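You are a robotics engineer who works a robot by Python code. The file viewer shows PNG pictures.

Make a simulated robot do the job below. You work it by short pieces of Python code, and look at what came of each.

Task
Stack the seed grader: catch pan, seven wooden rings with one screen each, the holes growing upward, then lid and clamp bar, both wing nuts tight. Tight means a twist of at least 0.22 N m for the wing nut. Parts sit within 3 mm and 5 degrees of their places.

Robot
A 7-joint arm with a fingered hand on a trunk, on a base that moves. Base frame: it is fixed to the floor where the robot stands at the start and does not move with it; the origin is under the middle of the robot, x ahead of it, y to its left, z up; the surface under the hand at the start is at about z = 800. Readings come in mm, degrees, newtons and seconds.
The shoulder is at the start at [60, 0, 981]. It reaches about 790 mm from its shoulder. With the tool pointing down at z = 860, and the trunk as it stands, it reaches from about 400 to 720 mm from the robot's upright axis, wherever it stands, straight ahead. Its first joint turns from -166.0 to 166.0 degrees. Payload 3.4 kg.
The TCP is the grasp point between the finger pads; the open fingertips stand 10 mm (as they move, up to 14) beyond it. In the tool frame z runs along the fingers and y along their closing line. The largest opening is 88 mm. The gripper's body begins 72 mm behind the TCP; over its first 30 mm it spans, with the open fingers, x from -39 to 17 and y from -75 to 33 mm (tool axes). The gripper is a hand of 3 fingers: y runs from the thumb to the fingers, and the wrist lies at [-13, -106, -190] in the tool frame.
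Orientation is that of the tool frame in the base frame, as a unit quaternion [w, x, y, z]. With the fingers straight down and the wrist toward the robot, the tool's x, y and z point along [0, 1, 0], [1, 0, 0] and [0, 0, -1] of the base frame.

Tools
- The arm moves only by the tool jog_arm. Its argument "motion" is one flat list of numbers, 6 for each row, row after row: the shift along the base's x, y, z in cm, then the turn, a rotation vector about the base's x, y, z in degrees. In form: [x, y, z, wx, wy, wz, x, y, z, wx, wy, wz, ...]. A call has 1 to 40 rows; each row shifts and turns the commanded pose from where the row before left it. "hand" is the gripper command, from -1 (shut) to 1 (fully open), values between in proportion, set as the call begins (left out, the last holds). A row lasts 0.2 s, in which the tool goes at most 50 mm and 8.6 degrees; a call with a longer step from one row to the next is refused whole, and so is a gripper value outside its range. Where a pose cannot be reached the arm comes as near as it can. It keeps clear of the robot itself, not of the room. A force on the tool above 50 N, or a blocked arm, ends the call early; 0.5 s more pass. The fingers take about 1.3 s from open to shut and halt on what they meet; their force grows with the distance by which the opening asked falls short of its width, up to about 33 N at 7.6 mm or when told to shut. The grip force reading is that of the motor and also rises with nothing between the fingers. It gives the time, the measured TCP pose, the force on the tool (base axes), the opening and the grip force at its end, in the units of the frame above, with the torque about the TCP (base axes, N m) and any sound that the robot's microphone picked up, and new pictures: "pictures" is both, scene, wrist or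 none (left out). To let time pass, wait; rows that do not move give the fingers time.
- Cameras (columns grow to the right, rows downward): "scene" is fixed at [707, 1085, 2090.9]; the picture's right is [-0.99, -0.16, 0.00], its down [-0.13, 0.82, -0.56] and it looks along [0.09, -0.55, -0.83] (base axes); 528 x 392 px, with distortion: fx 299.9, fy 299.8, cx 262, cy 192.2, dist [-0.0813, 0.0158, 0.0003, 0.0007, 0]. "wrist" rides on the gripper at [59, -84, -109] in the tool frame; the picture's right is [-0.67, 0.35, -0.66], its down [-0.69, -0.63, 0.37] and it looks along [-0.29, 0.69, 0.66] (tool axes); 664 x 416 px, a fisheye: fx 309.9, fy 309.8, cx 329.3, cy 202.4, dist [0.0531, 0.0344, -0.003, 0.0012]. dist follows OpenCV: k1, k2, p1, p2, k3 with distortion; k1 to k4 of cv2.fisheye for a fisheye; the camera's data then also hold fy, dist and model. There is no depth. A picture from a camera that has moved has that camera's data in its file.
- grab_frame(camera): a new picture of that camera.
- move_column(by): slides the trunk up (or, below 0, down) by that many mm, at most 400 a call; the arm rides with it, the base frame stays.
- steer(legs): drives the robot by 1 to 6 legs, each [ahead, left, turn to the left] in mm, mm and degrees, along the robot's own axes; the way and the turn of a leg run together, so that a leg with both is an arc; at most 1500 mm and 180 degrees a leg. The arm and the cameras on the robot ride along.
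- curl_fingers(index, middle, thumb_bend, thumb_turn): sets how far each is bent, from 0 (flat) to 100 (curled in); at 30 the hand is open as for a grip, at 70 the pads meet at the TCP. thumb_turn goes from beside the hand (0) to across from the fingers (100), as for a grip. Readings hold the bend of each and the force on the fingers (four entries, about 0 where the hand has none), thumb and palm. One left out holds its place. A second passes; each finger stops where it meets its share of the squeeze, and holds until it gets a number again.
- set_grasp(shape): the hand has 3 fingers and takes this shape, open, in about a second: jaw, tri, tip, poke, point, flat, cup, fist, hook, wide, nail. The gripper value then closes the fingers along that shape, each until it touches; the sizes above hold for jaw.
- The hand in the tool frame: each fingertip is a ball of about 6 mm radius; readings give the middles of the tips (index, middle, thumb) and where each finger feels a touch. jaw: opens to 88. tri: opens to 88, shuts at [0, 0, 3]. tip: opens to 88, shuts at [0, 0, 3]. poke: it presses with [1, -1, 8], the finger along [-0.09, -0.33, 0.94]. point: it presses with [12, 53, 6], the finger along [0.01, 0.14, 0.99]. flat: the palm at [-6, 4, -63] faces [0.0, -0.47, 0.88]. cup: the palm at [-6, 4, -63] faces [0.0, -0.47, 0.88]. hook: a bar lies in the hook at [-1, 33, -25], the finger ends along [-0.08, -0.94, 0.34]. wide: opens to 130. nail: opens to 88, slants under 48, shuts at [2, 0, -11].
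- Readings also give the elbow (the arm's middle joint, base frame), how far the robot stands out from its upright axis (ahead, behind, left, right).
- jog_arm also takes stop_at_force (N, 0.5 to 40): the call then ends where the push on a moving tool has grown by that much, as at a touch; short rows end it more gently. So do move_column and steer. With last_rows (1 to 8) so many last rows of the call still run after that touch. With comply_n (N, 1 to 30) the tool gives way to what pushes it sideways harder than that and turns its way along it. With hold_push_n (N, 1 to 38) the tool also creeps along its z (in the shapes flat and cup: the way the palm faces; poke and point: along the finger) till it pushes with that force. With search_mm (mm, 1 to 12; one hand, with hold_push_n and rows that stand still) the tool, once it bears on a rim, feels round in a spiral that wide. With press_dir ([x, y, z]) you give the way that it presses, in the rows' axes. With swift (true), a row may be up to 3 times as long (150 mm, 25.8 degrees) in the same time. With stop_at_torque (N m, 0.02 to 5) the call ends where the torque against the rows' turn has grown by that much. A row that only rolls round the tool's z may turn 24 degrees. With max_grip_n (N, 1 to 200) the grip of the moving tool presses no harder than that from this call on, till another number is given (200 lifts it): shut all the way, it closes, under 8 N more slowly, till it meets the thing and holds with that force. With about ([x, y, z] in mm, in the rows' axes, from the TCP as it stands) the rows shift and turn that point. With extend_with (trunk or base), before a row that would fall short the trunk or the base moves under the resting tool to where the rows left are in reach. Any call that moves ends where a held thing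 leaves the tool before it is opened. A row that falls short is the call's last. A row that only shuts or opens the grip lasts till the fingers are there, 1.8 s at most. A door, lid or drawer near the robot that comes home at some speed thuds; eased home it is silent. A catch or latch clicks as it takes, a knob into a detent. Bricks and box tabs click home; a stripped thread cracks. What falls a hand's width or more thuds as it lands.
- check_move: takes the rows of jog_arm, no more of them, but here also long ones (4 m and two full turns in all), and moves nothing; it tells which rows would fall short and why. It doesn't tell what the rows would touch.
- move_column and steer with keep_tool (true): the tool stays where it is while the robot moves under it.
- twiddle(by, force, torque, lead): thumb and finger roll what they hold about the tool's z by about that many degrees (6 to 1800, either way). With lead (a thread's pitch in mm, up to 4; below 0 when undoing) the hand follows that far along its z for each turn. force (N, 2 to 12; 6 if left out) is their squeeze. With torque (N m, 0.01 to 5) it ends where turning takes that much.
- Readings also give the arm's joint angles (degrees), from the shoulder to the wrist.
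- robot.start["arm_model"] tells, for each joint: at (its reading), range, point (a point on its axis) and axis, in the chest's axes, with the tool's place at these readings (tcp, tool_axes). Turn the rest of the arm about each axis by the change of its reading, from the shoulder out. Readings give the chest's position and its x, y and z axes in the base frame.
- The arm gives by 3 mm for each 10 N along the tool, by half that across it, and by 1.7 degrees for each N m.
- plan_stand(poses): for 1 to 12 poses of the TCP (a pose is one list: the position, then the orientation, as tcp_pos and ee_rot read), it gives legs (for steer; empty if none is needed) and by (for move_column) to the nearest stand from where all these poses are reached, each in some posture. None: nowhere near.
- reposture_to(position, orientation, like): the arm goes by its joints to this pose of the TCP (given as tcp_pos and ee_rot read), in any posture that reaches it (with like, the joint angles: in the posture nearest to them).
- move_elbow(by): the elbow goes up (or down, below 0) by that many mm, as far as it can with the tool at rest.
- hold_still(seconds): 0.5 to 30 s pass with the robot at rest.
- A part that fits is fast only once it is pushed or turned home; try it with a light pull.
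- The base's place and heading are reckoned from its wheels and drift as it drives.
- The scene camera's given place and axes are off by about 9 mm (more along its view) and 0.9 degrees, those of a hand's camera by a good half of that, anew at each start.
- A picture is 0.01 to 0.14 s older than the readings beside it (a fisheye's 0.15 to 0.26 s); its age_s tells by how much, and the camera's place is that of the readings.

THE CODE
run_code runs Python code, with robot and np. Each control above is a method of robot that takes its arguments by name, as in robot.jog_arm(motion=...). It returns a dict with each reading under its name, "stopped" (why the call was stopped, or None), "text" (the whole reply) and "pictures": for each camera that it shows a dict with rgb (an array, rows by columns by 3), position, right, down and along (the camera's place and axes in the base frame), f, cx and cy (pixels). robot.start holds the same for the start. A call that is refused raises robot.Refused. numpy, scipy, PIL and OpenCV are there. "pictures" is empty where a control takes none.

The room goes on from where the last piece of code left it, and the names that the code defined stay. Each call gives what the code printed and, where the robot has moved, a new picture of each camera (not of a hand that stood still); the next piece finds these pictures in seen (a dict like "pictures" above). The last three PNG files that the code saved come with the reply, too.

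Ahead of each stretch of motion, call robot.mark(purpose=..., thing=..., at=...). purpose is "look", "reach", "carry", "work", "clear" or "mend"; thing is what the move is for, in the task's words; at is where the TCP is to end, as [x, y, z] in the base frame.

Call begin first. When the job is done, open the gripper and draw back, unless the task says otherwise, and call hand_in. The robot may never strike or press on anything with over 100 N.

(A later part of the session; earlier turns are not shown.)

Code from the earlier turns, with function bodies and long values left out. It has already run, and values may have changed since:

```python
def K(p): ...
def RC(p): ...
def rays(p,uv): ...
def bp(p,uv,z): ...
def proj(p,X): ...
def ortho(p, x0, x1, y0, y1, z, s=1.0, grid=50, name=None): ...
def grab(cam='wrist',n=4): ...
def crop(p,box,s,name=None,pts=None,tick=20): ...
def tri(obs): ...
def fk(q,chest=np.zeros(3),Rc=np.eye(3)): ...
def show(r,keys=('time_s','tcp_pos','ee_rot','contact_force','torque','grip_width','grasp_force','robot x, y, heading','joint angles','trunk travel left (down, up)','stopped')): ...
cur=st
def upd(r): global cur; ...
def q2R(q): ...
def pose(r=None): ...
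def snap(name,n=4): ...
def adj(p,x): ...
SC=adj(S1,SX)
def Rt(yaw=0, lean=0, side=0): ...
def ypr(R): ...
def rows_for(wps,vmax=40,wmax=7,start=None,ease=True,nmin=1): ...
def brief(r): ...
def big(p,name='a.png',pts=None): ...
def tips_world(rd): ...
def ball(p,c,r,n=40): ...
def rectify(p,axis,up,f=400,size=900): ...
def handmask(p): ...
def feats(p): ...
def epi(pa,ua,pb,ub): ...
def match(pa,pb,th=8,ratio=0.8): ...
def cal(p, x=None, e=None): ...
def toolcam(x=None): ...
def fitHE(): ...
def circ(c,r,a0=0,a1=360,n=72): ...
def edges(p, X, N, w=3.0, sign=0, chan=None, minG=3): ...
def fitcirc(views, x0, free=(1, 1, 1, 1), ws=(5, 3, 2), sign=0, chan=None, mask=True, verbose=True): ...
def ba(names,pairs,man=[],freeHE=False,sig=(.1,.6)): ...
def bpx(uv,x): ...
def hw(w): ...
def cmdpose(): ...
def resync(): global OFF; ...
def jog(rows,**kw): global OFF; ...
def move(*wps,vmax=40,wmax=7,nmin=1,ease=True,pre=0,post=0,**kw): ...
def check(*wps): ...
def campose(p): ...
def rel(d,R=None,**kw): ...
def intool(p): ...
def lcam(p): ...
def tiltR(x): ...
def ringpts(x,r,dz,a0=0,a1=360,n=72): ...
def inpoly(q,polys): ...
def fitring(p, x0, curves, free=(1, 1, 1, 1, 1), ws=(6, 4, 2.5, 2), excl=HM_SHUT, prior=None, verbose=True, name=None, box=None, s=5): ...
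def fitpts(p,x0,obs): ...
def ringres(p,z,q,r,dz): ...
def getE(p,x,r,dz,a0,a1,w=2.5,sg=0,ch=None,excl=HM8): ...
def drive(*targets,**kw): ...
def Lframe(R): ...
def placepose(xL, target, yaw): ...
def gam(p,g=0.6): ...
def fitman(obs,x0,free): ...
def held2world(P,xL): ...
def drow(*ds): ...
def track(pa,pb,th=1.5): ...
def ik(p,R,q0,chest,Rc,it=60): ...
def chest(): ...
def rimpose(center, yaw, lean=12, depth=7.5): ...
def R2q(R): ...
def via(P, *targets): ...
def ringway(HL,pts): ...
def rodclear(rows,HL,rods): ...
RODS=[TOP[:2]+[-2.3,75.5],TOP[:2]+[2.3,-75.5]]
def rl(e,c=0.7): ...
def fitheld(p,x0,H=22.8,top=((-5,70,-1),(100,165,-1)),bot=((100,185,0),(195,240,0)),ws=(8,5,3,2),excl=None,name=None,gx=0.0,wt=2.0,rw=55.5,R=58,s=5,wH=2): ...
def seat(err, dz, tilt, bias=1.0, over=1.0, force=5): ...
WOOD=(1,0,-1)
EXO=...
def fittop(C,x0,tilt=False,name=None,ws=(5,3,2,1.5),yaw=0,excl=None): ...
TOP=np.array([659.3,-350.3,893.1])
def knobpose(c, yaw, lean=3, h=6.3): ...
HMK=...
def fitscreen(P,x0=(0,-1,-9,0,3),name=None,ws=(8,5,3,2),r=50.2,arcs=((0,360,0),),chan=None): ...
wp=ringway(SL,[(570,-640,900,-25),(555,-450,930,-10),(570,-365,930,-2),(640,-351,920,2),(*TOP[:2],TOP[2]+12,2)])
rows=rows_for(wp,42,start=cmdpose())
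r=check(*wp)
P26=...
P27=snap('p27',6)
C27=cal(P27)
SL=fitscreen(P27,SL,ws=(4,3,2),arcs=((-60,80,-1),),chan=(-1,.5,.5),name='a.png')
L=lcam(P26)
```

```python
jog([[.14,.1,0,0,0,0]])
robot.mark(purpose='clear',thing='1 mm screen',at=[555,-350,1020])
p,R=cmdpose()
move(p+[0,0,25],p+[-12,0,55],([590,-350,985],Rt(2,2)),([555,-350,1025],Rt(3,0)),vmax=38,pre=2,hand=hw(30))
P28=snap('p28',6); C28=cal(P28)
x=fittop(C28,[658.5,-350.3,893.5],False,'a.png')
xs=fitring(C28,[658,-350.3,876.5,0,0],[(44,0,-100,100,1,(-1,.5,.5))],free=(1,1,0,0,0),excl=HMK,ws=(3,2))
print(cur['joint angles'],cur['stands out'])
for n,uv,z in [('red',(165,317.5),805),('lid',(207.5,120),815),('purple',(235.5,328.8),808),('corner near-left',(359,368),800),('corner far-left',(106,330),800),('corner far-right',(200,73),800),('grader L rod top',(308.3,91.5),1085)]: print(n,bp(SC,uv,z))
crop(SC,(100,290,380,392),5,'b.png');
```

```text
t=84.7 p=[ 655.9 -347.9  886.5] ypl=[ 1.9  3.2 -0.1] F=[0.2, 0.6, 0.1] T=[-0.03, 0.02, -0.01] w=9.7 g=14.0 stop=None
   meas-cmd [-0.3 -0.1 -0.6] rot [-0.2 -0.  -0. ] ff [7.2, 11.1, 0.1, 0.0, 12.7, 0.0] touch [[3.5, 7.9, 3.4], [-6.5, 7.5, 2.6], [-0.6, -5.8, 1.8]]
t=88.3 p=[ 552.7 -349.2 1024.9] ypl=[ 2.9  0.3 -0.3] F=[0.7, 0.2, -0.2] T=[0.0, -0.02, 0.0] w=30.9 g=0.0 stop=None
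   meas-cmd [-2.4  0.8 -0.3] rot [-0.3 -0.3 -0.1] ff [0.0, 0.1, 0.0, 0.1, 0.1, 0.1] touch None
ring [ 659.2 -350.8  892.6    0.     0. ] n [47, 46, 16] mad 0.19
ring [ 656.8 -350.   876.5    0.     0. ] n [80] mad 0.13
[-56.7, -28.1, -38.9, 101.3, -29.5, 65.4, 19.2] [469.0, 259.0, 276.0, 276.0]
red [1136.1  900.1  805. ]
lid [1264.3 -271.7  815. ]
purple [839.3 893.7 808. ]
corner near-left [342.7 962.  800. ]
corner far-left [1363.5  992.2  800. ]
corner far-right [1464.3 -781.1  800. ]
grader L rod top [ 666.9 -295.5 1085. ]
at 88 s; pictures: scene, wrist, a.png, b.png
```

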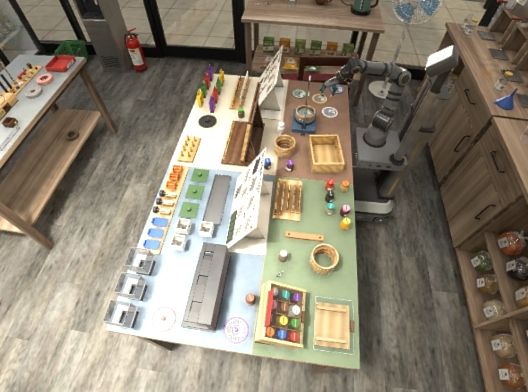

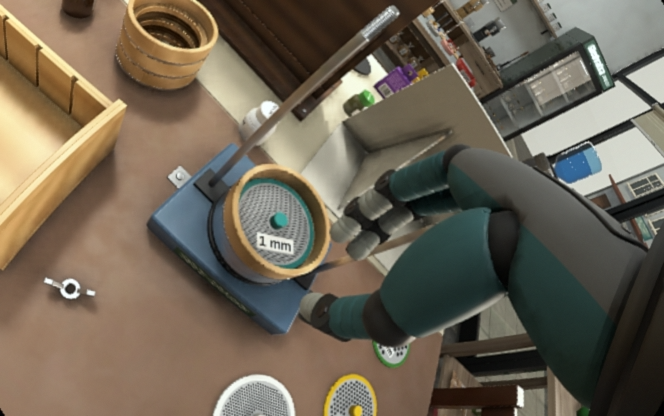

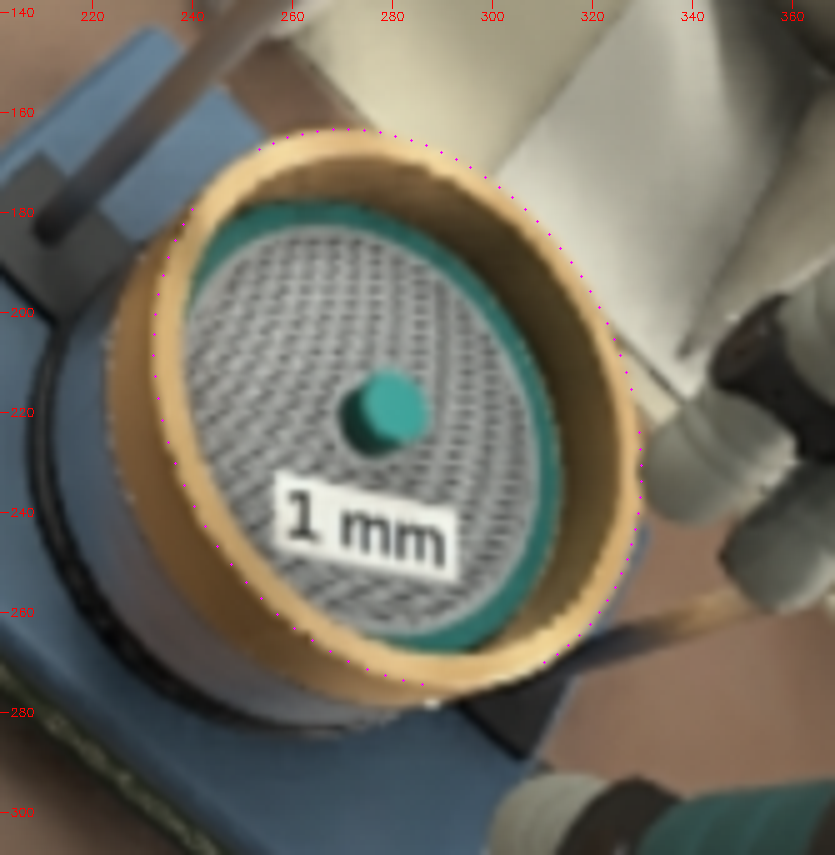

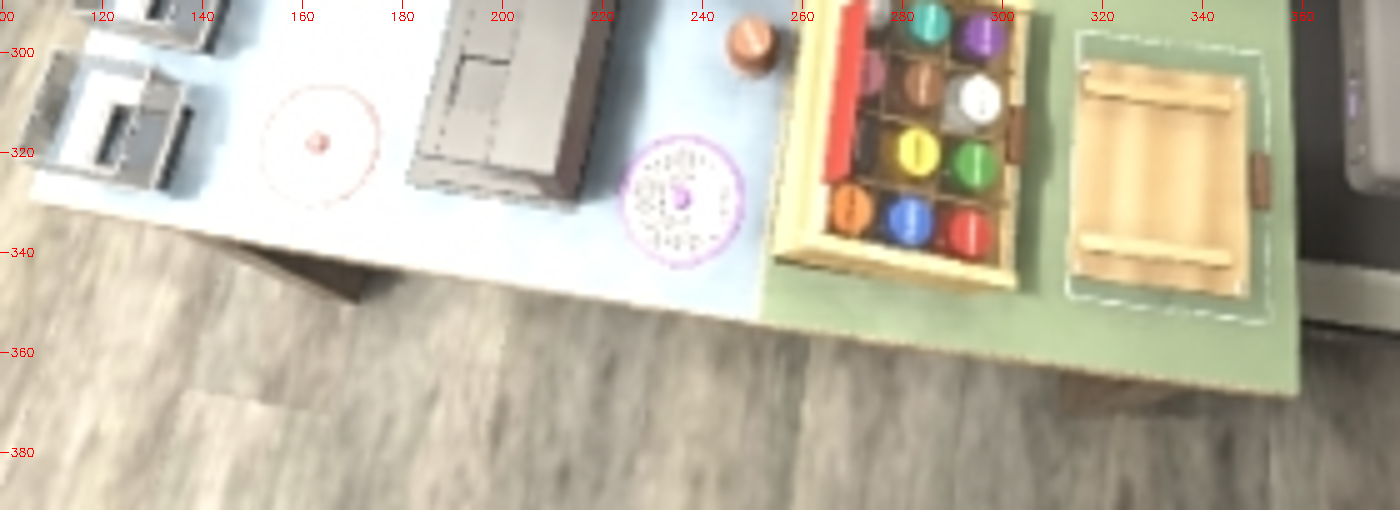

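```python
print(bp(SC,[(171,350),(312,372)],0))
robot.mark(purpose='reach',thing='red screen',at=[1143,903,812])
drive((25,1000,1.0))
P29=snap('p29'); C29=cal(P29)
ortho(C29,200,1500,600,1500,800,1.1,100,'a.png'); ortho(C29,-200,2600,900,2600,0,0.5,200,'b.png');
```

```text
[[1301.7  961.2    0. ]
 [ 407.4  940.     0. ]]
[[-65.4, 1372.3, -1.9]]
t=95.2 p=[ 467.4 1011.5 1024.6] ypl=[ 0.   0.2 -0.2] F=[-0.2, -0.3, 0.3] T=[-0.03, 0.01, -0.01] w=30.9 g=0.0 stop=None
   base [50.7, 1010.8, -0.3] [470.0, 256.0, 275.0, 275.0] [-56.7, -27.9, -39.1, 101.1, -29.4, 65.4, 19.1]
at 95 s; pictures: scene, wrist, a.png, b.png
```

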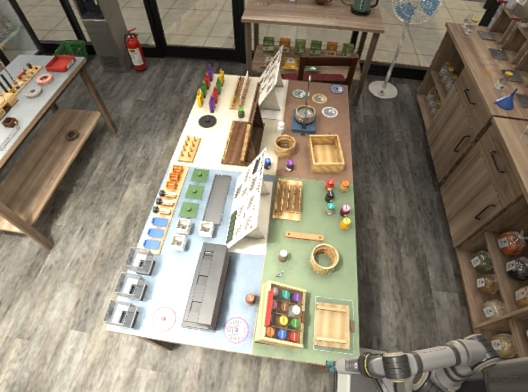

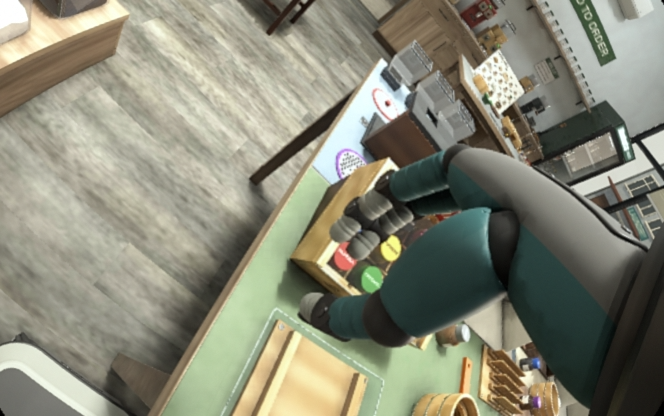

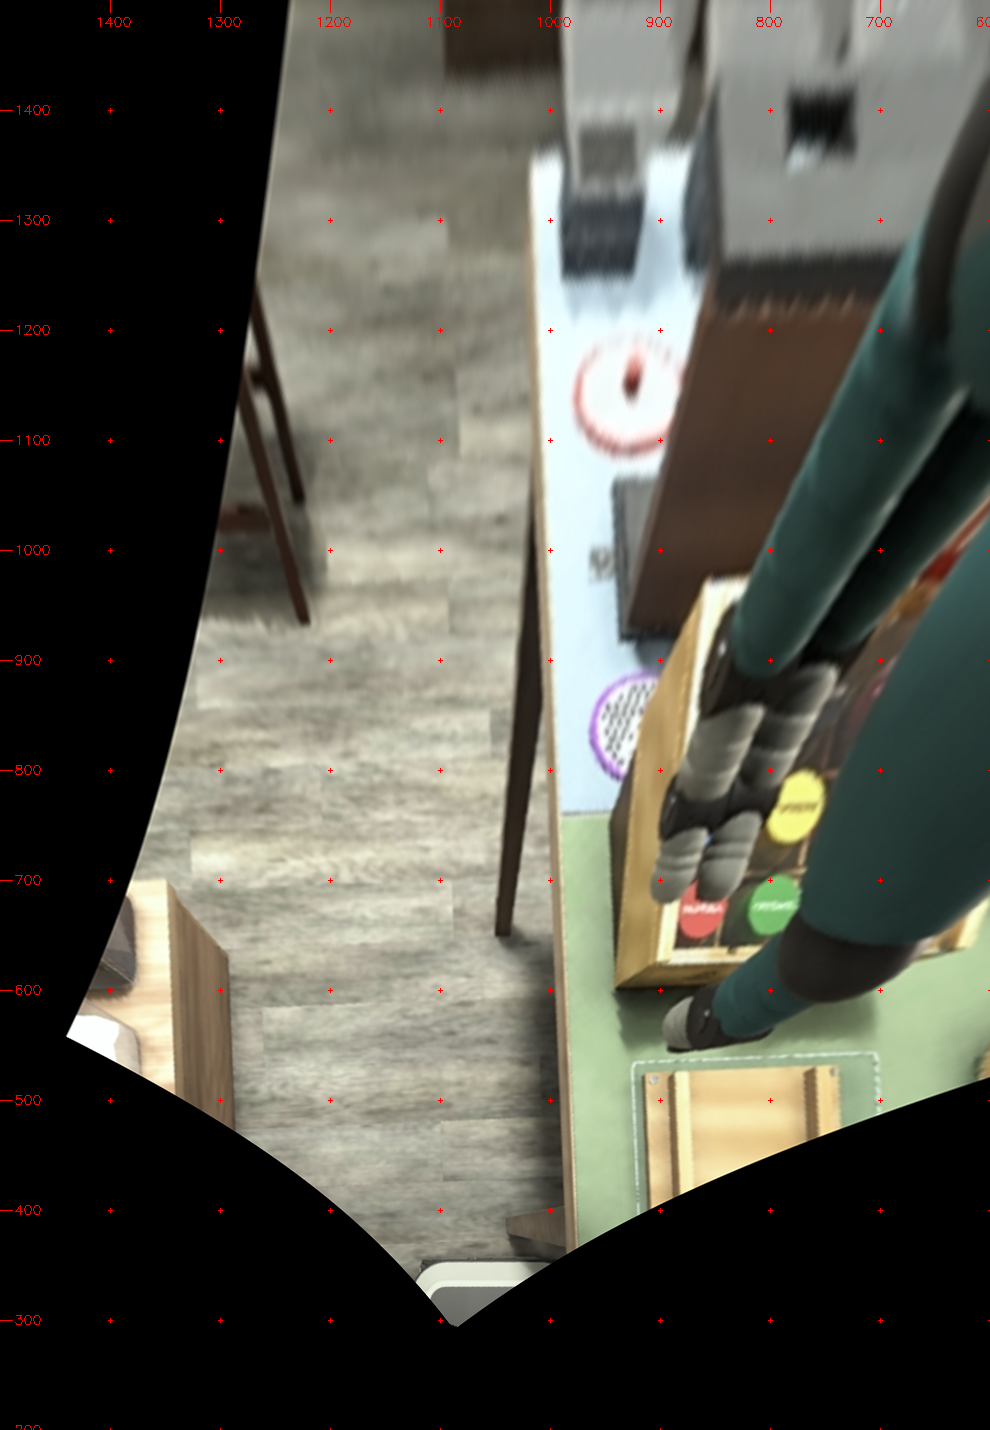

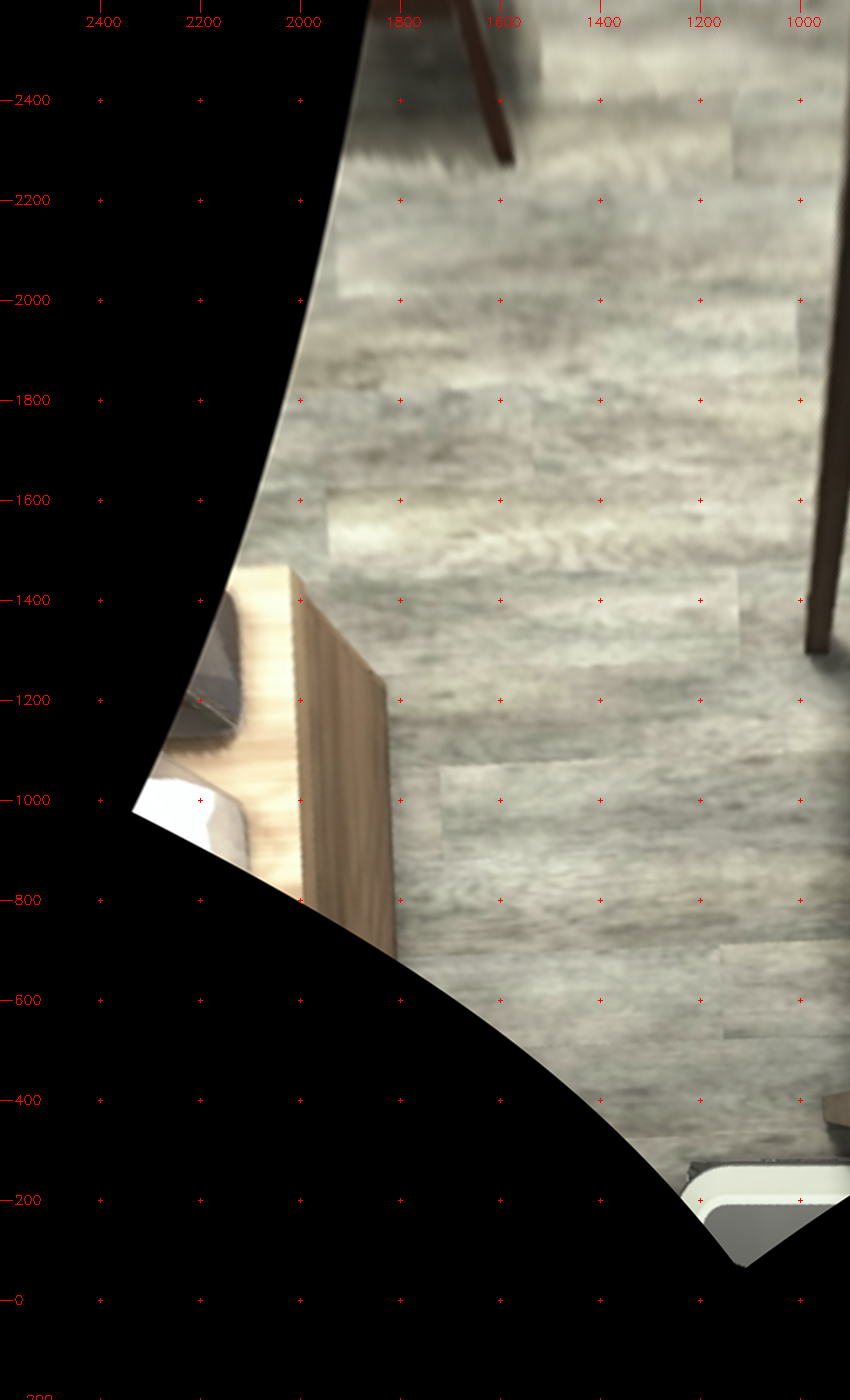

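```python
robot.mark(purpose='look',thing='floor at the table corner',at=[440,1040,1025])
wp=[([440,1040,1025],Rt(62,0))]
r=check(*wp)
if 'every row' in r['text']:
    move(*wp,wmax=8); print(cur['joint angles'])
    P30=snap('p30'); C30=cal(P30)
    ortho(C30,-900,1500,700,2600,0,0.5,200,'b.png');
```

```text
every row is in reach
fingertips at the last pose, as now bent (base frame): [[445.0, 1060.0, 1021.0], [458.0, 1054.0, 1021.0], [429.0, 1021.0, 1021.0]]
t=97.7 p=[ 438.5 1039.1 1024.3] ypl=[62.  -0.2 -0.3] F=[-0.5, -1.2, -0.4] T=[-0.03, 0.0, 0.03] w=30.9 g=0.1 stop=None
   meas-cmd [-1.5 -0.9 -0.7] rot [-0.3 -0.2 -0. ] ff [0.1, 0.0, 0.0, 0.0, 0.0, 0.1] touch None
[-89.8, -44.9, -57.8, 91.8, -18.5, 80.4, -34.8]
at 98 s; pictures: scene, wrist, b.png
```

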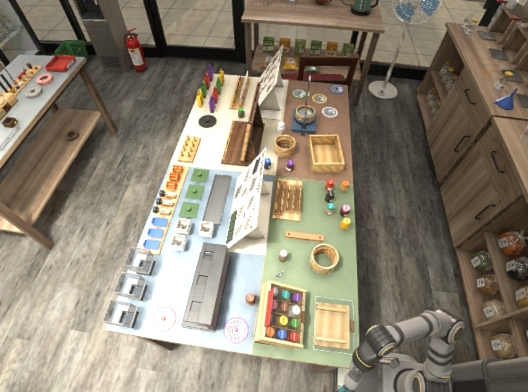

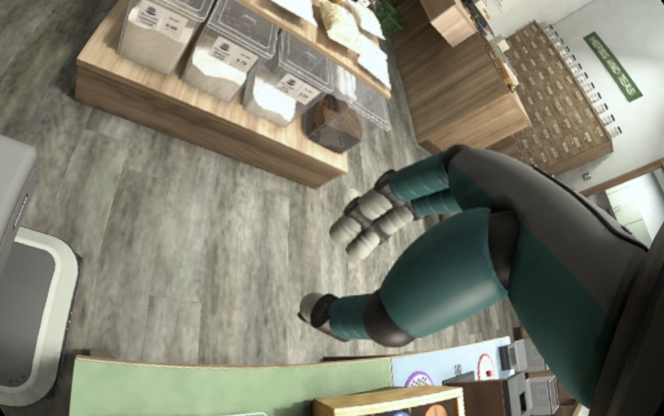

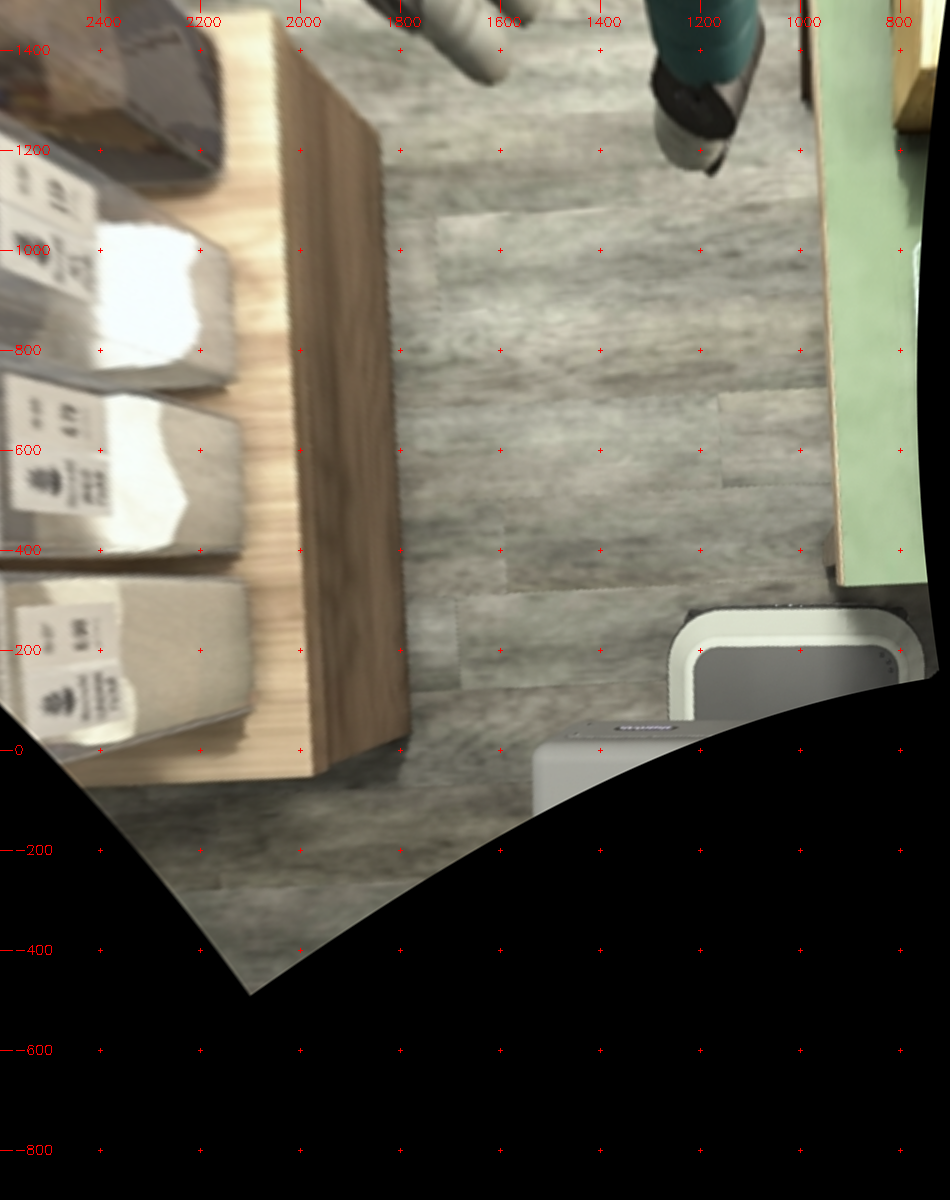

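```python
robot.mark(purpose='reach',thing='red screen',at=[1140,928,812])
drive((350,1378,-87.6),(1125,1412,-87.6))
P31=snap('p31'); C31=cal(P31); big(C31)
ortho(C31,700,1500,600,1300,800,1.6,50,'b.png');
```

```text
[[-43.6, 521.2, -87.3], [-1.5, 775.7, 0.0]]
t=105.7 p=[1154.8  988.6 1023.8] ypl=[-27.   -0.1  -0.4] F=[-0.5, 0.0, 0.0] T=[0.01, -0.01, -0.03] w=30.9 g=0.0 stop=None
   base [1117.5, 1376.0, -88.8] [430.0, 270.0, 278.0, 269.0] [-89.8, -44.9, -57.7, 91.7, -18.5, 80.5, -34.8]
at 106 s; pictures: scene, wrist, a.png, b.png
```

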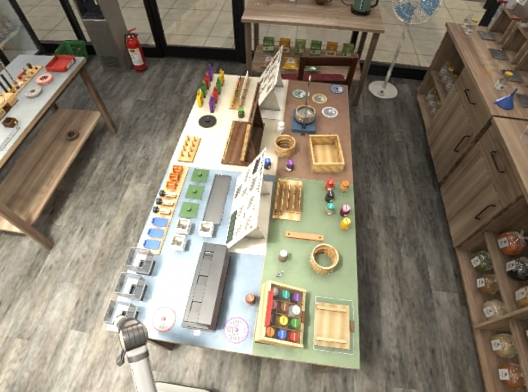

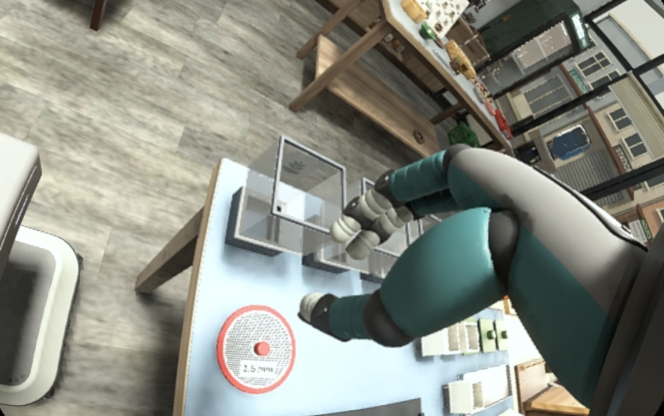

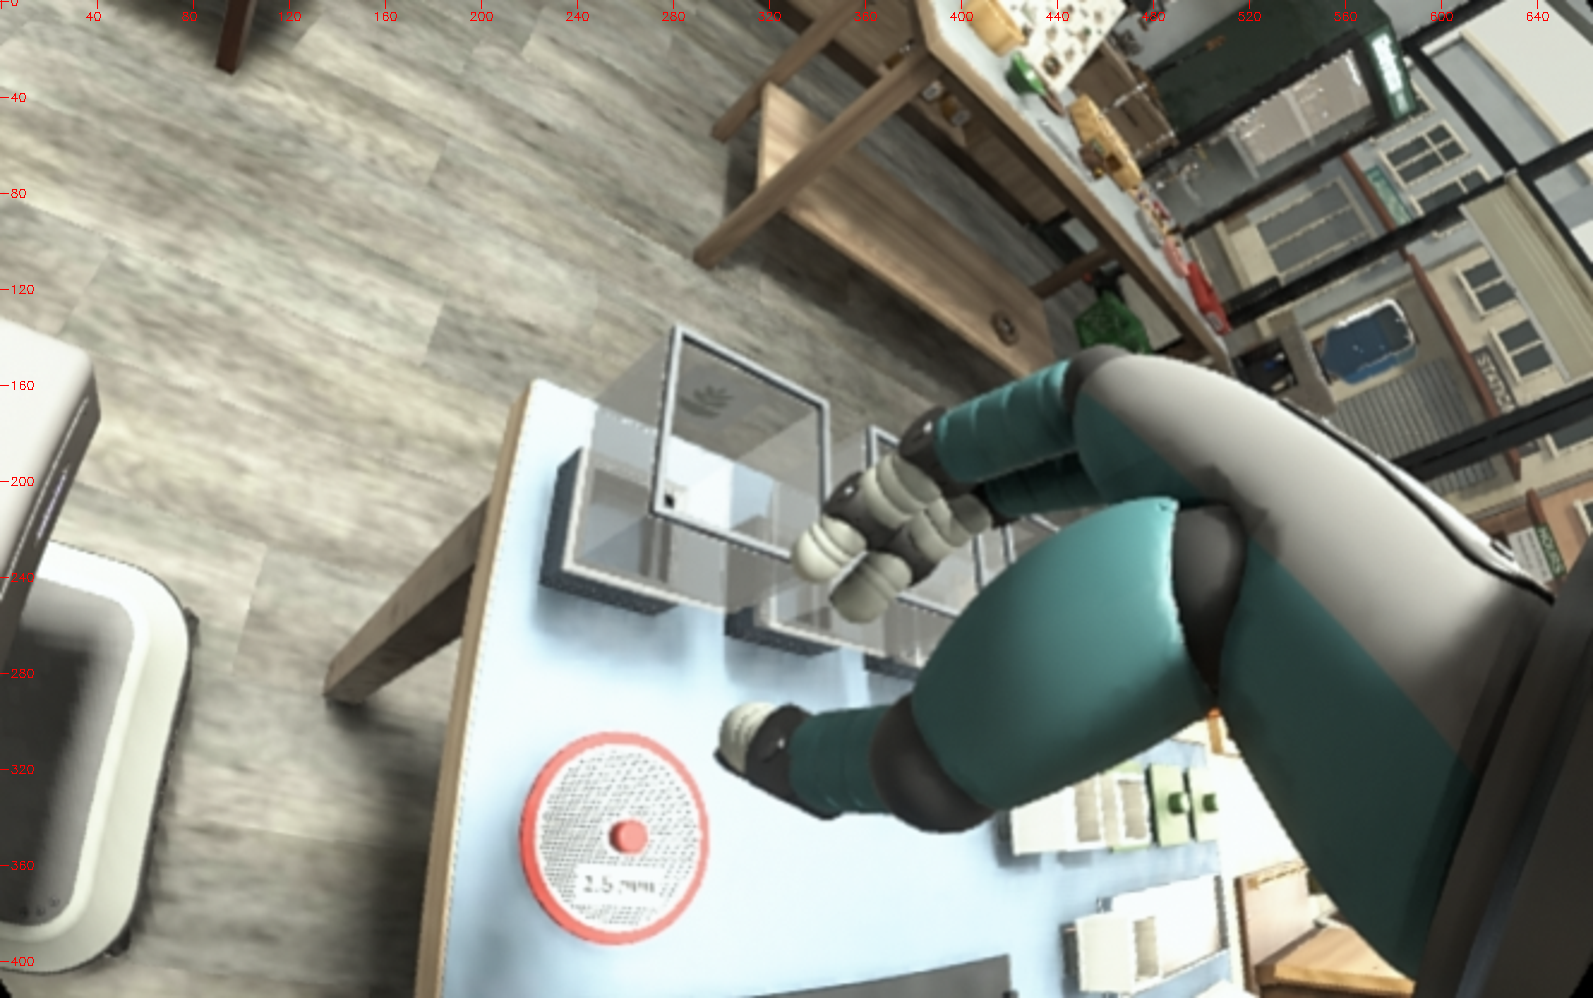

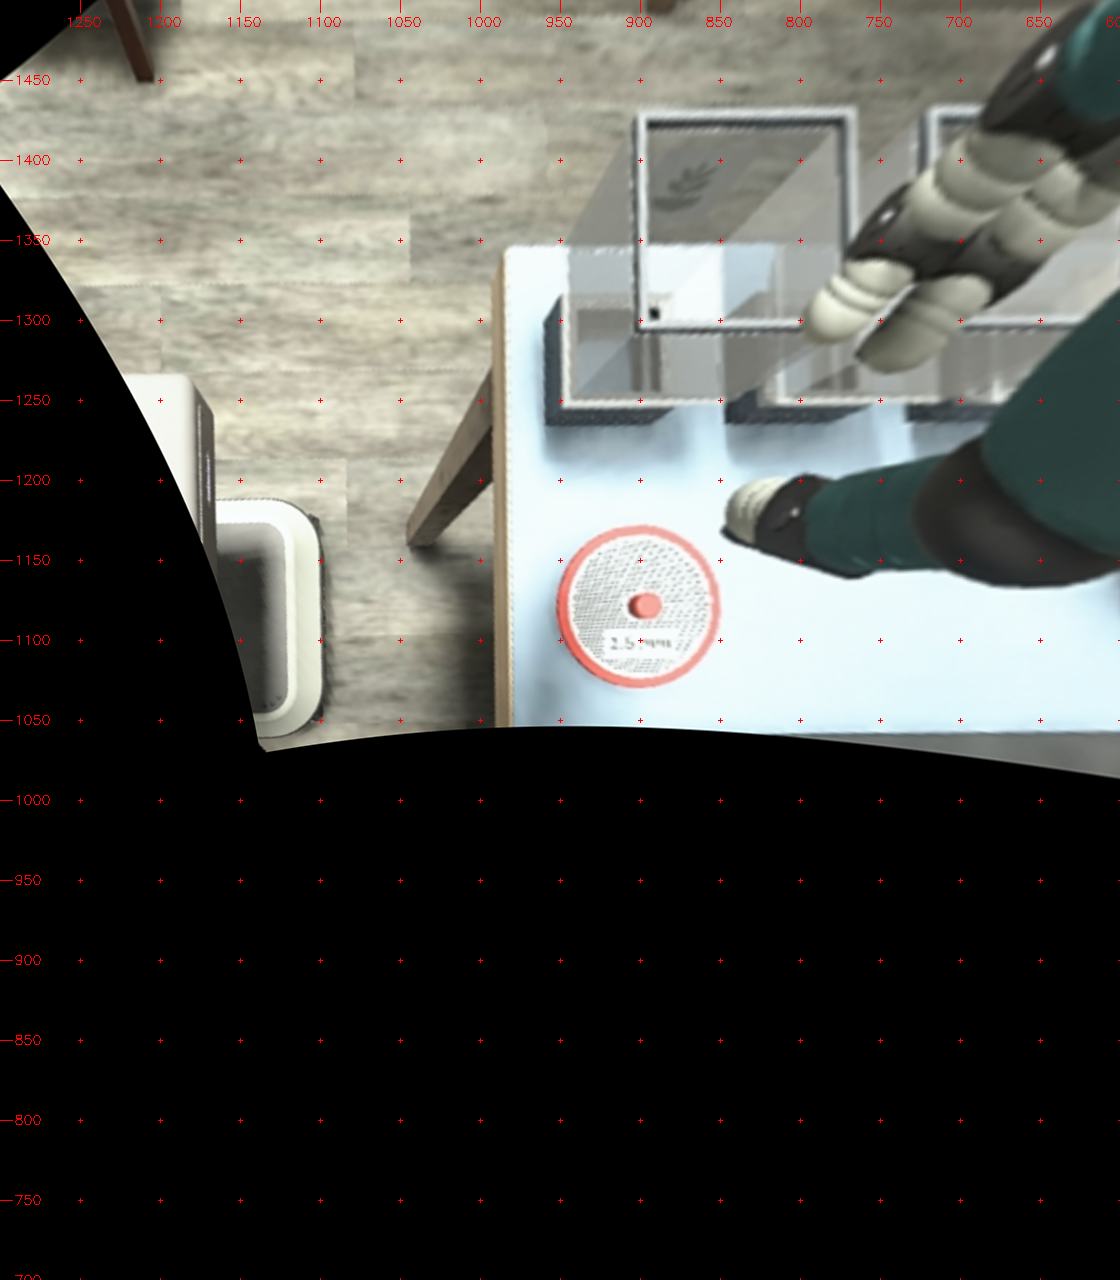

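```python
RED=(1,-.5,-.5)
x=fitring(C31,[1121.5,901,802.5,0,0],[(50.2,0,0,360,-1,RED)],free=(1,1,0,0,0),excl=[],ws=(3,2))
gp,gR=knobpose(x[:3],-86)
robot.mark(purpose='reach',thing='1.5 mm screen',at=gp.tolist())
wp=[(gp+[12,45,130],Rt(-68,2)),(gp+[0,8,40],gR)]
r=check(*wp,gp)
if 'every row' in r['text']:
    move(*wp,vmax=42,wmax=8); print(cur['joint angles'],cur['fingertips'])
    P32=snap('p32',6); C32=cal(P32)
    x=fitring(C32,x,[(44,0,0,360,1,RED)],free=(1,1,0,0,0),excl=EXO,ws=(6,4,2))
    x=fitring(C32,x,[(44,0,0,360,1,RED)],free=(1,1,1,0,0),excl=EXO,ws=(3,2),name='a.png')
```

```text
ring [1120.7  902.2  802.5    0.     0. ] n [144] mad 0.4
every row is in reach
fingertips at the last pose, as now bent (base frame): [[1128.0, 883.0, 810.0], [1114.0, 881.0, 810.0], [1121.0, 924.0, 807.0]]
t=108.9 p=[1121.7  911.5  849.6] ypl=[-85.8   3.    0.2] F=[0.2, -0.7, 0.1] T=[0.03, 0.01, 0.0] w=30.9 g=0.1 stop=None
   meas-cmd [-0.2  0.6 -1.7] rot [ 0.  -0.2  0.2] ff [0.1, 0.0, 0.0, 0.0, 0.0, 0.1] touch None
[-62.1, -16.5, -60.7, 124.0, -24.7, 25.5, 13.0] [[5.2, 19.6, 2.4], [-9.0, 21.1, 2.9], [1.7, -21.7, 3.5]]
ring [1123.9  903.   802.5    0.     0. ] n [127] mad 0.39
ring [1124.1  903.5  803.7    0.     0. ] n [127] mad 0.09
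at 109 s; pictures: scene, wrist, a.png
```

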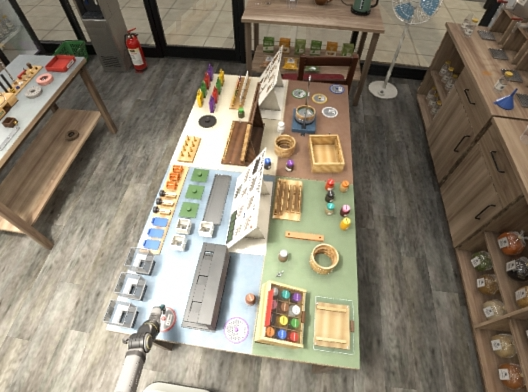

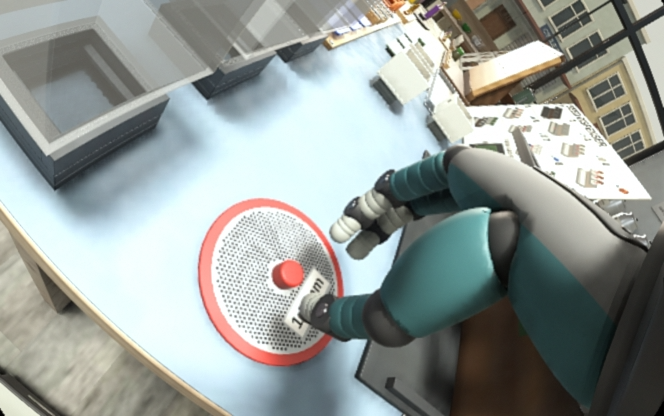

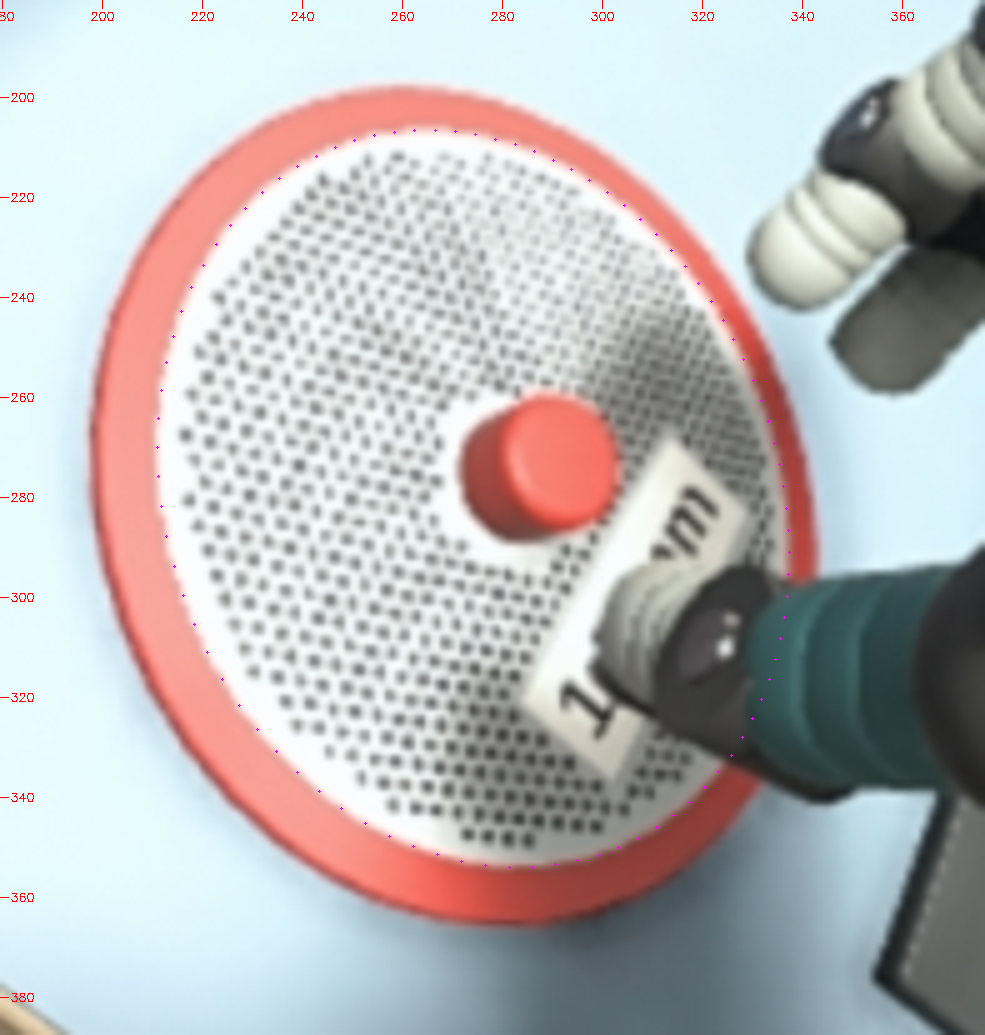

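```python
gp,gR=knobpose(x[:3],-86,3,5.8)
move(*via(P32,(gp+[0,0,14],gR),gp),vmax=18)
jog([[0]*6],hand=-1,max_grip_n=20); print(cur['fingertips'])
robot.mark(purpose='carry',thing='1.5 mm screen',at=[515,560,868])
p,R=cmdpose(); move(p+[0,0,15],p+[2,15,90],([1122,950,1025],Rt(-88,3)),vmax=35)
P33=snap('p33',6)
def fitscreen(P,x0=(1,-1.5,-9,0,3),name=None,ws=(8,5,3,2),arcs=((0,360,1),),chan=None):
    return fitring(lcam(P),x0,[(44,0,a,b,s,chan) for a,b,s in arcs],excl=HMK,ws=ws,name=name,prior=(np.array([1,-1.5,-9,0,3]),np.array([2,2,2,10,10])))
SL=fitscreen(P33,name='a.png',chan=RED); print(cur['joint angles'],cur['stands out'])
```

```text
t=110.4 p=[1127.8  904.9  814.8] ypl=[-85.8   3.    0.3] F=[0.4, 1.4, 3.7] T=[0.11, 0.03, 0.01] w=30.6 g=0.0 stop=None
   meas-cmd [2.7 0.1 2.1] rot [ 0.  -0.3  0.3] ff [0.1, 0.0, 0.0, 0.0, 3.3, 0.1] touch [None, None, [4.2, -25.4, 10.3]]
t=111.7 p=[1127.9  904.9  814.7] ypl=[-85.8   3.    0.3] F=[1.0, 0.1, 1.6] T=[0.07, -0.01, 0.03] w=9.8 g=17.6 stop=None
   meas-cmd [2.8 0.1 2. ] rot [ 0.  -0.3  0.3] ff [1.3, 0.2, 0.0, 0.0, 3.0, 0.0] touch [[1.9, 9.6, 4.0], None, [2.2, -9.7, 8.0]]
[[4.6, 12.6, 3.9], [-9.0, 15.7, 2.8], [0.2, -9.9, 2.3]]
t=113.9 p=[1123.   948.9 1024.2] ypl=[-87.8   3.    0.2] F=[0.1, 0.3, -0.1] T=[0.01, 0.01, 0.0] w=6.1 g=20.3 stop=None
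   meas-cmd [ 2.1 -0.9 -0.4] rot [ 0.  -0.2  0.2] ff [0.0, 10.2, 0.1, 0.1, 16.7, 0.0] touch [None, [-9.4, 11.9, 3.4], [1.1, -1.3, 0.9]]
ring [ 0.3 -3.6 -8.9 -4.6  3.2] n [68] mad 0.33
[-55.7, -28.1, -39.9, 102.3, -28.7, 61.0, 17.1] [475.0, 270.0, 278.0, 268.0]
at 114 s; pictures: scene, wrist, a.png
```

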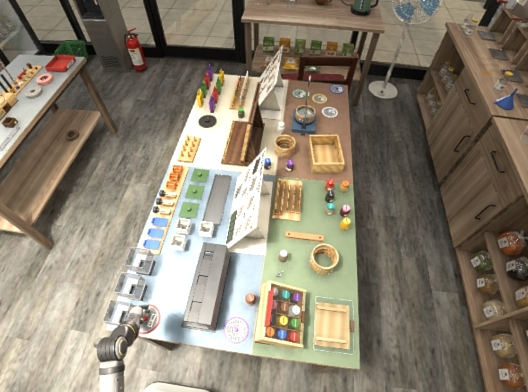

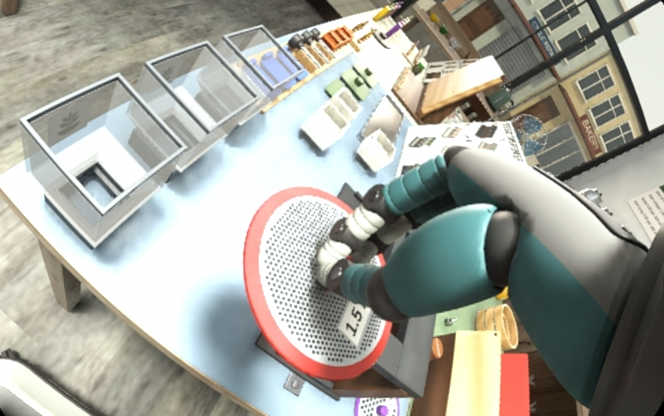

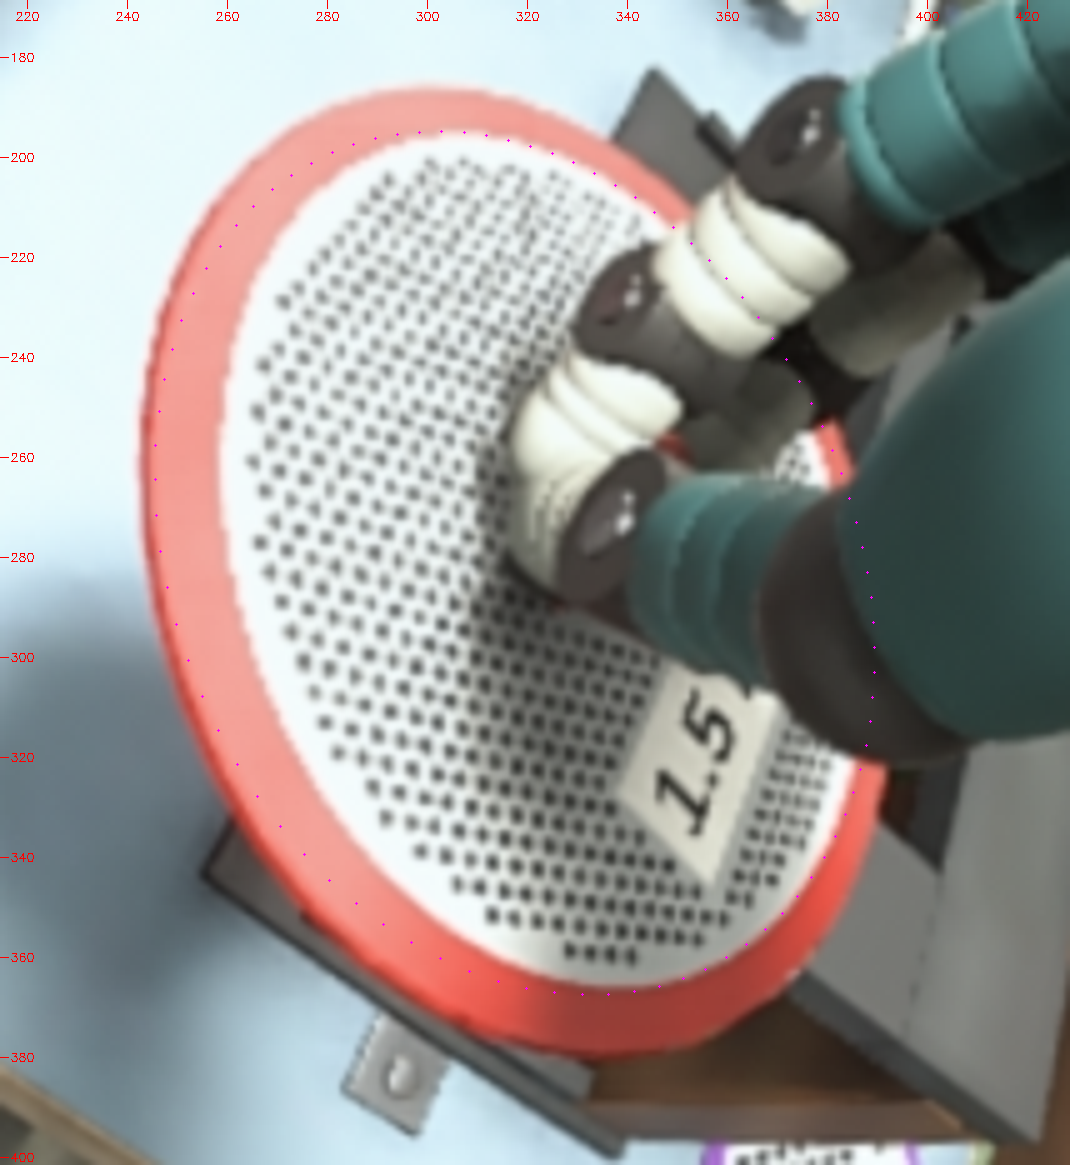

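```python
print(cur['fingertips'])
SL=fitscreen(P33,(4,-7,-9,0,3),name='a.png',chan=RED,ws=(6,4,2))
robot.mark(purpose='mend',thing='1.5 mm screen',at=[1128,906,815])
w=placepose(SL,[1124,903,812],-86); print(w[0],ypr(w[1]))
```

```text
[[5.6, 0.9, 1.3], [-9.8, 14.1, 3.4], [0.5, -4.0, 1.1]]
ring [ 2.8 -7.  -9.6  0.4  5.7] n [98] mad 0.07
[1130.8  907.2  821.3] [-86.    5.7  -0.4]
at 114 s; pictures: a.png
```

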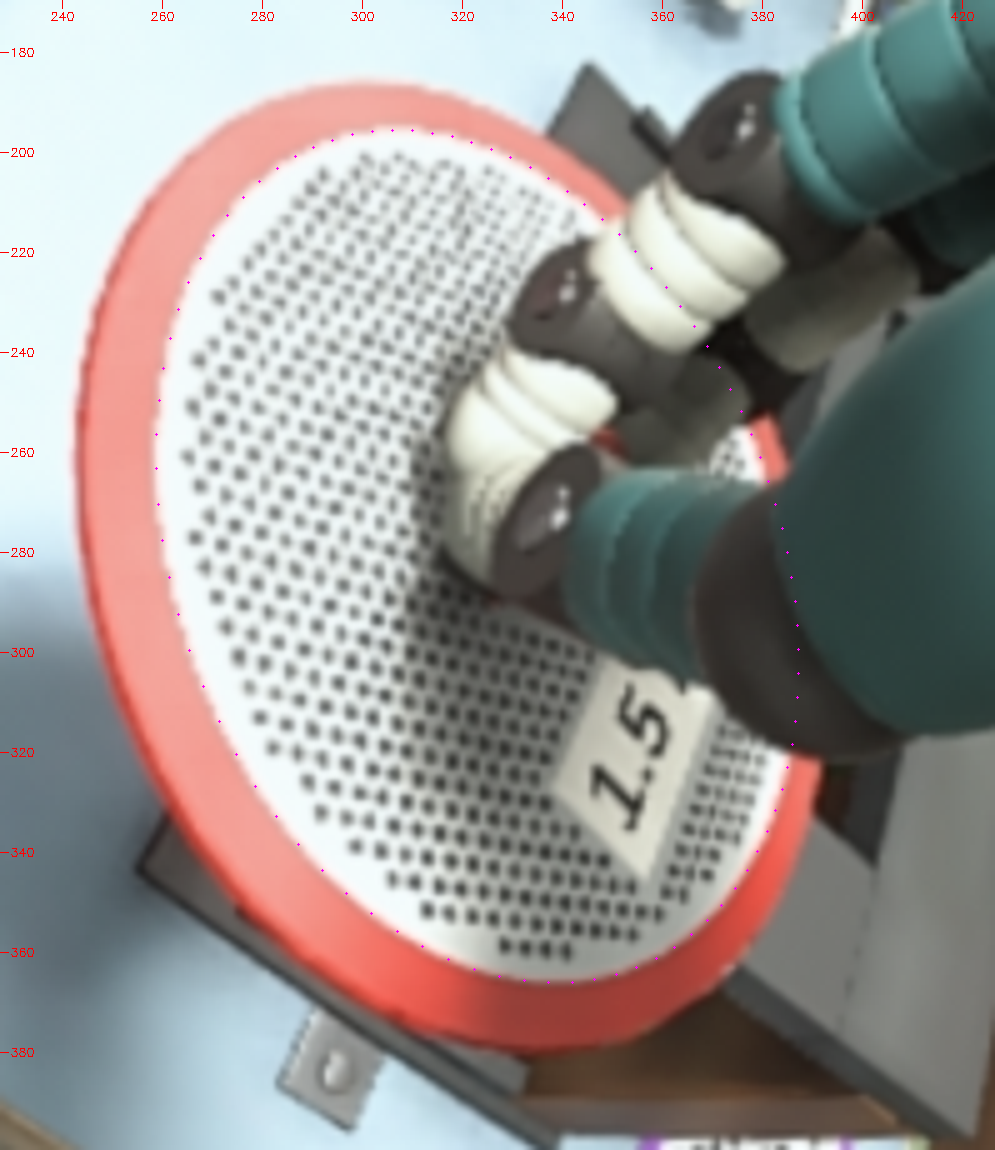

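```python
w=placepose(SL,[1124,903,804.2],-86)
move((w[0]+[0,12,80],w[1]),(w[0]+[0,0,14],w[1]),w,vmax=32)
jog([[0,0,0.05,0,0,0]]*2,hand=hw(31))
P34=snap('p34',6); C34=cal(P34)
x=fitring(C34,[1124,903,803.5,0,0],[(44,0,0,360,1,RED)],free=(1,1,1,0,0),excl=HMK,ws=(6,4,2),name='a.png')
p,R=campose(P34); print('in tool',R.T@(x[:3]-p),cur['fingertips'])
```

```text
t=116.2 p=[1131.1  906.6  813.9] ypl=[-85.9   5.6  -0.2] F=[1.0, -1.0, 1.8] T=[-0.02, -0.01, 0.01] w=6.7 g=20.1 stop=None
   meas-cmd [ 1.7 -0.9  0.5] rot [ 0.1 -0.2  0.1] ff [0.1, 12.2, 0.0, 0.1, 17.0, 0.1] touch [None, [-8.3, 10.9, 3.2], [0.2, -1.7, 2.5]]
t=118.3 p=[1131.1  908.   815.2] ypl=[-86.    5.4  -0.2] F=[-0.7, 1.5, 8.3] T=[0.25, 0.0, -0.01] w=34.5 g=0.0 stop=None
   meas-cmd [1.7 0.5 0.8] rot [ 0.3 -0.2  0. ] ff [0.0, 0.0, 0.0, 0.0, 7.1, 0.0] touch [None, None, [3.1, -31.5, 10.3]]
ring [1124.3  904.   804.3    0.     0. ] n [95] mad 0.13
in tool [-6.8  2.2 11.7] [[5.4, 20.5, 3.0], [-9.3, 20.4, 3.0], [0.2, -27.5, 2.8]]
at 118 s; pictures: scene, wrist, a.png
```

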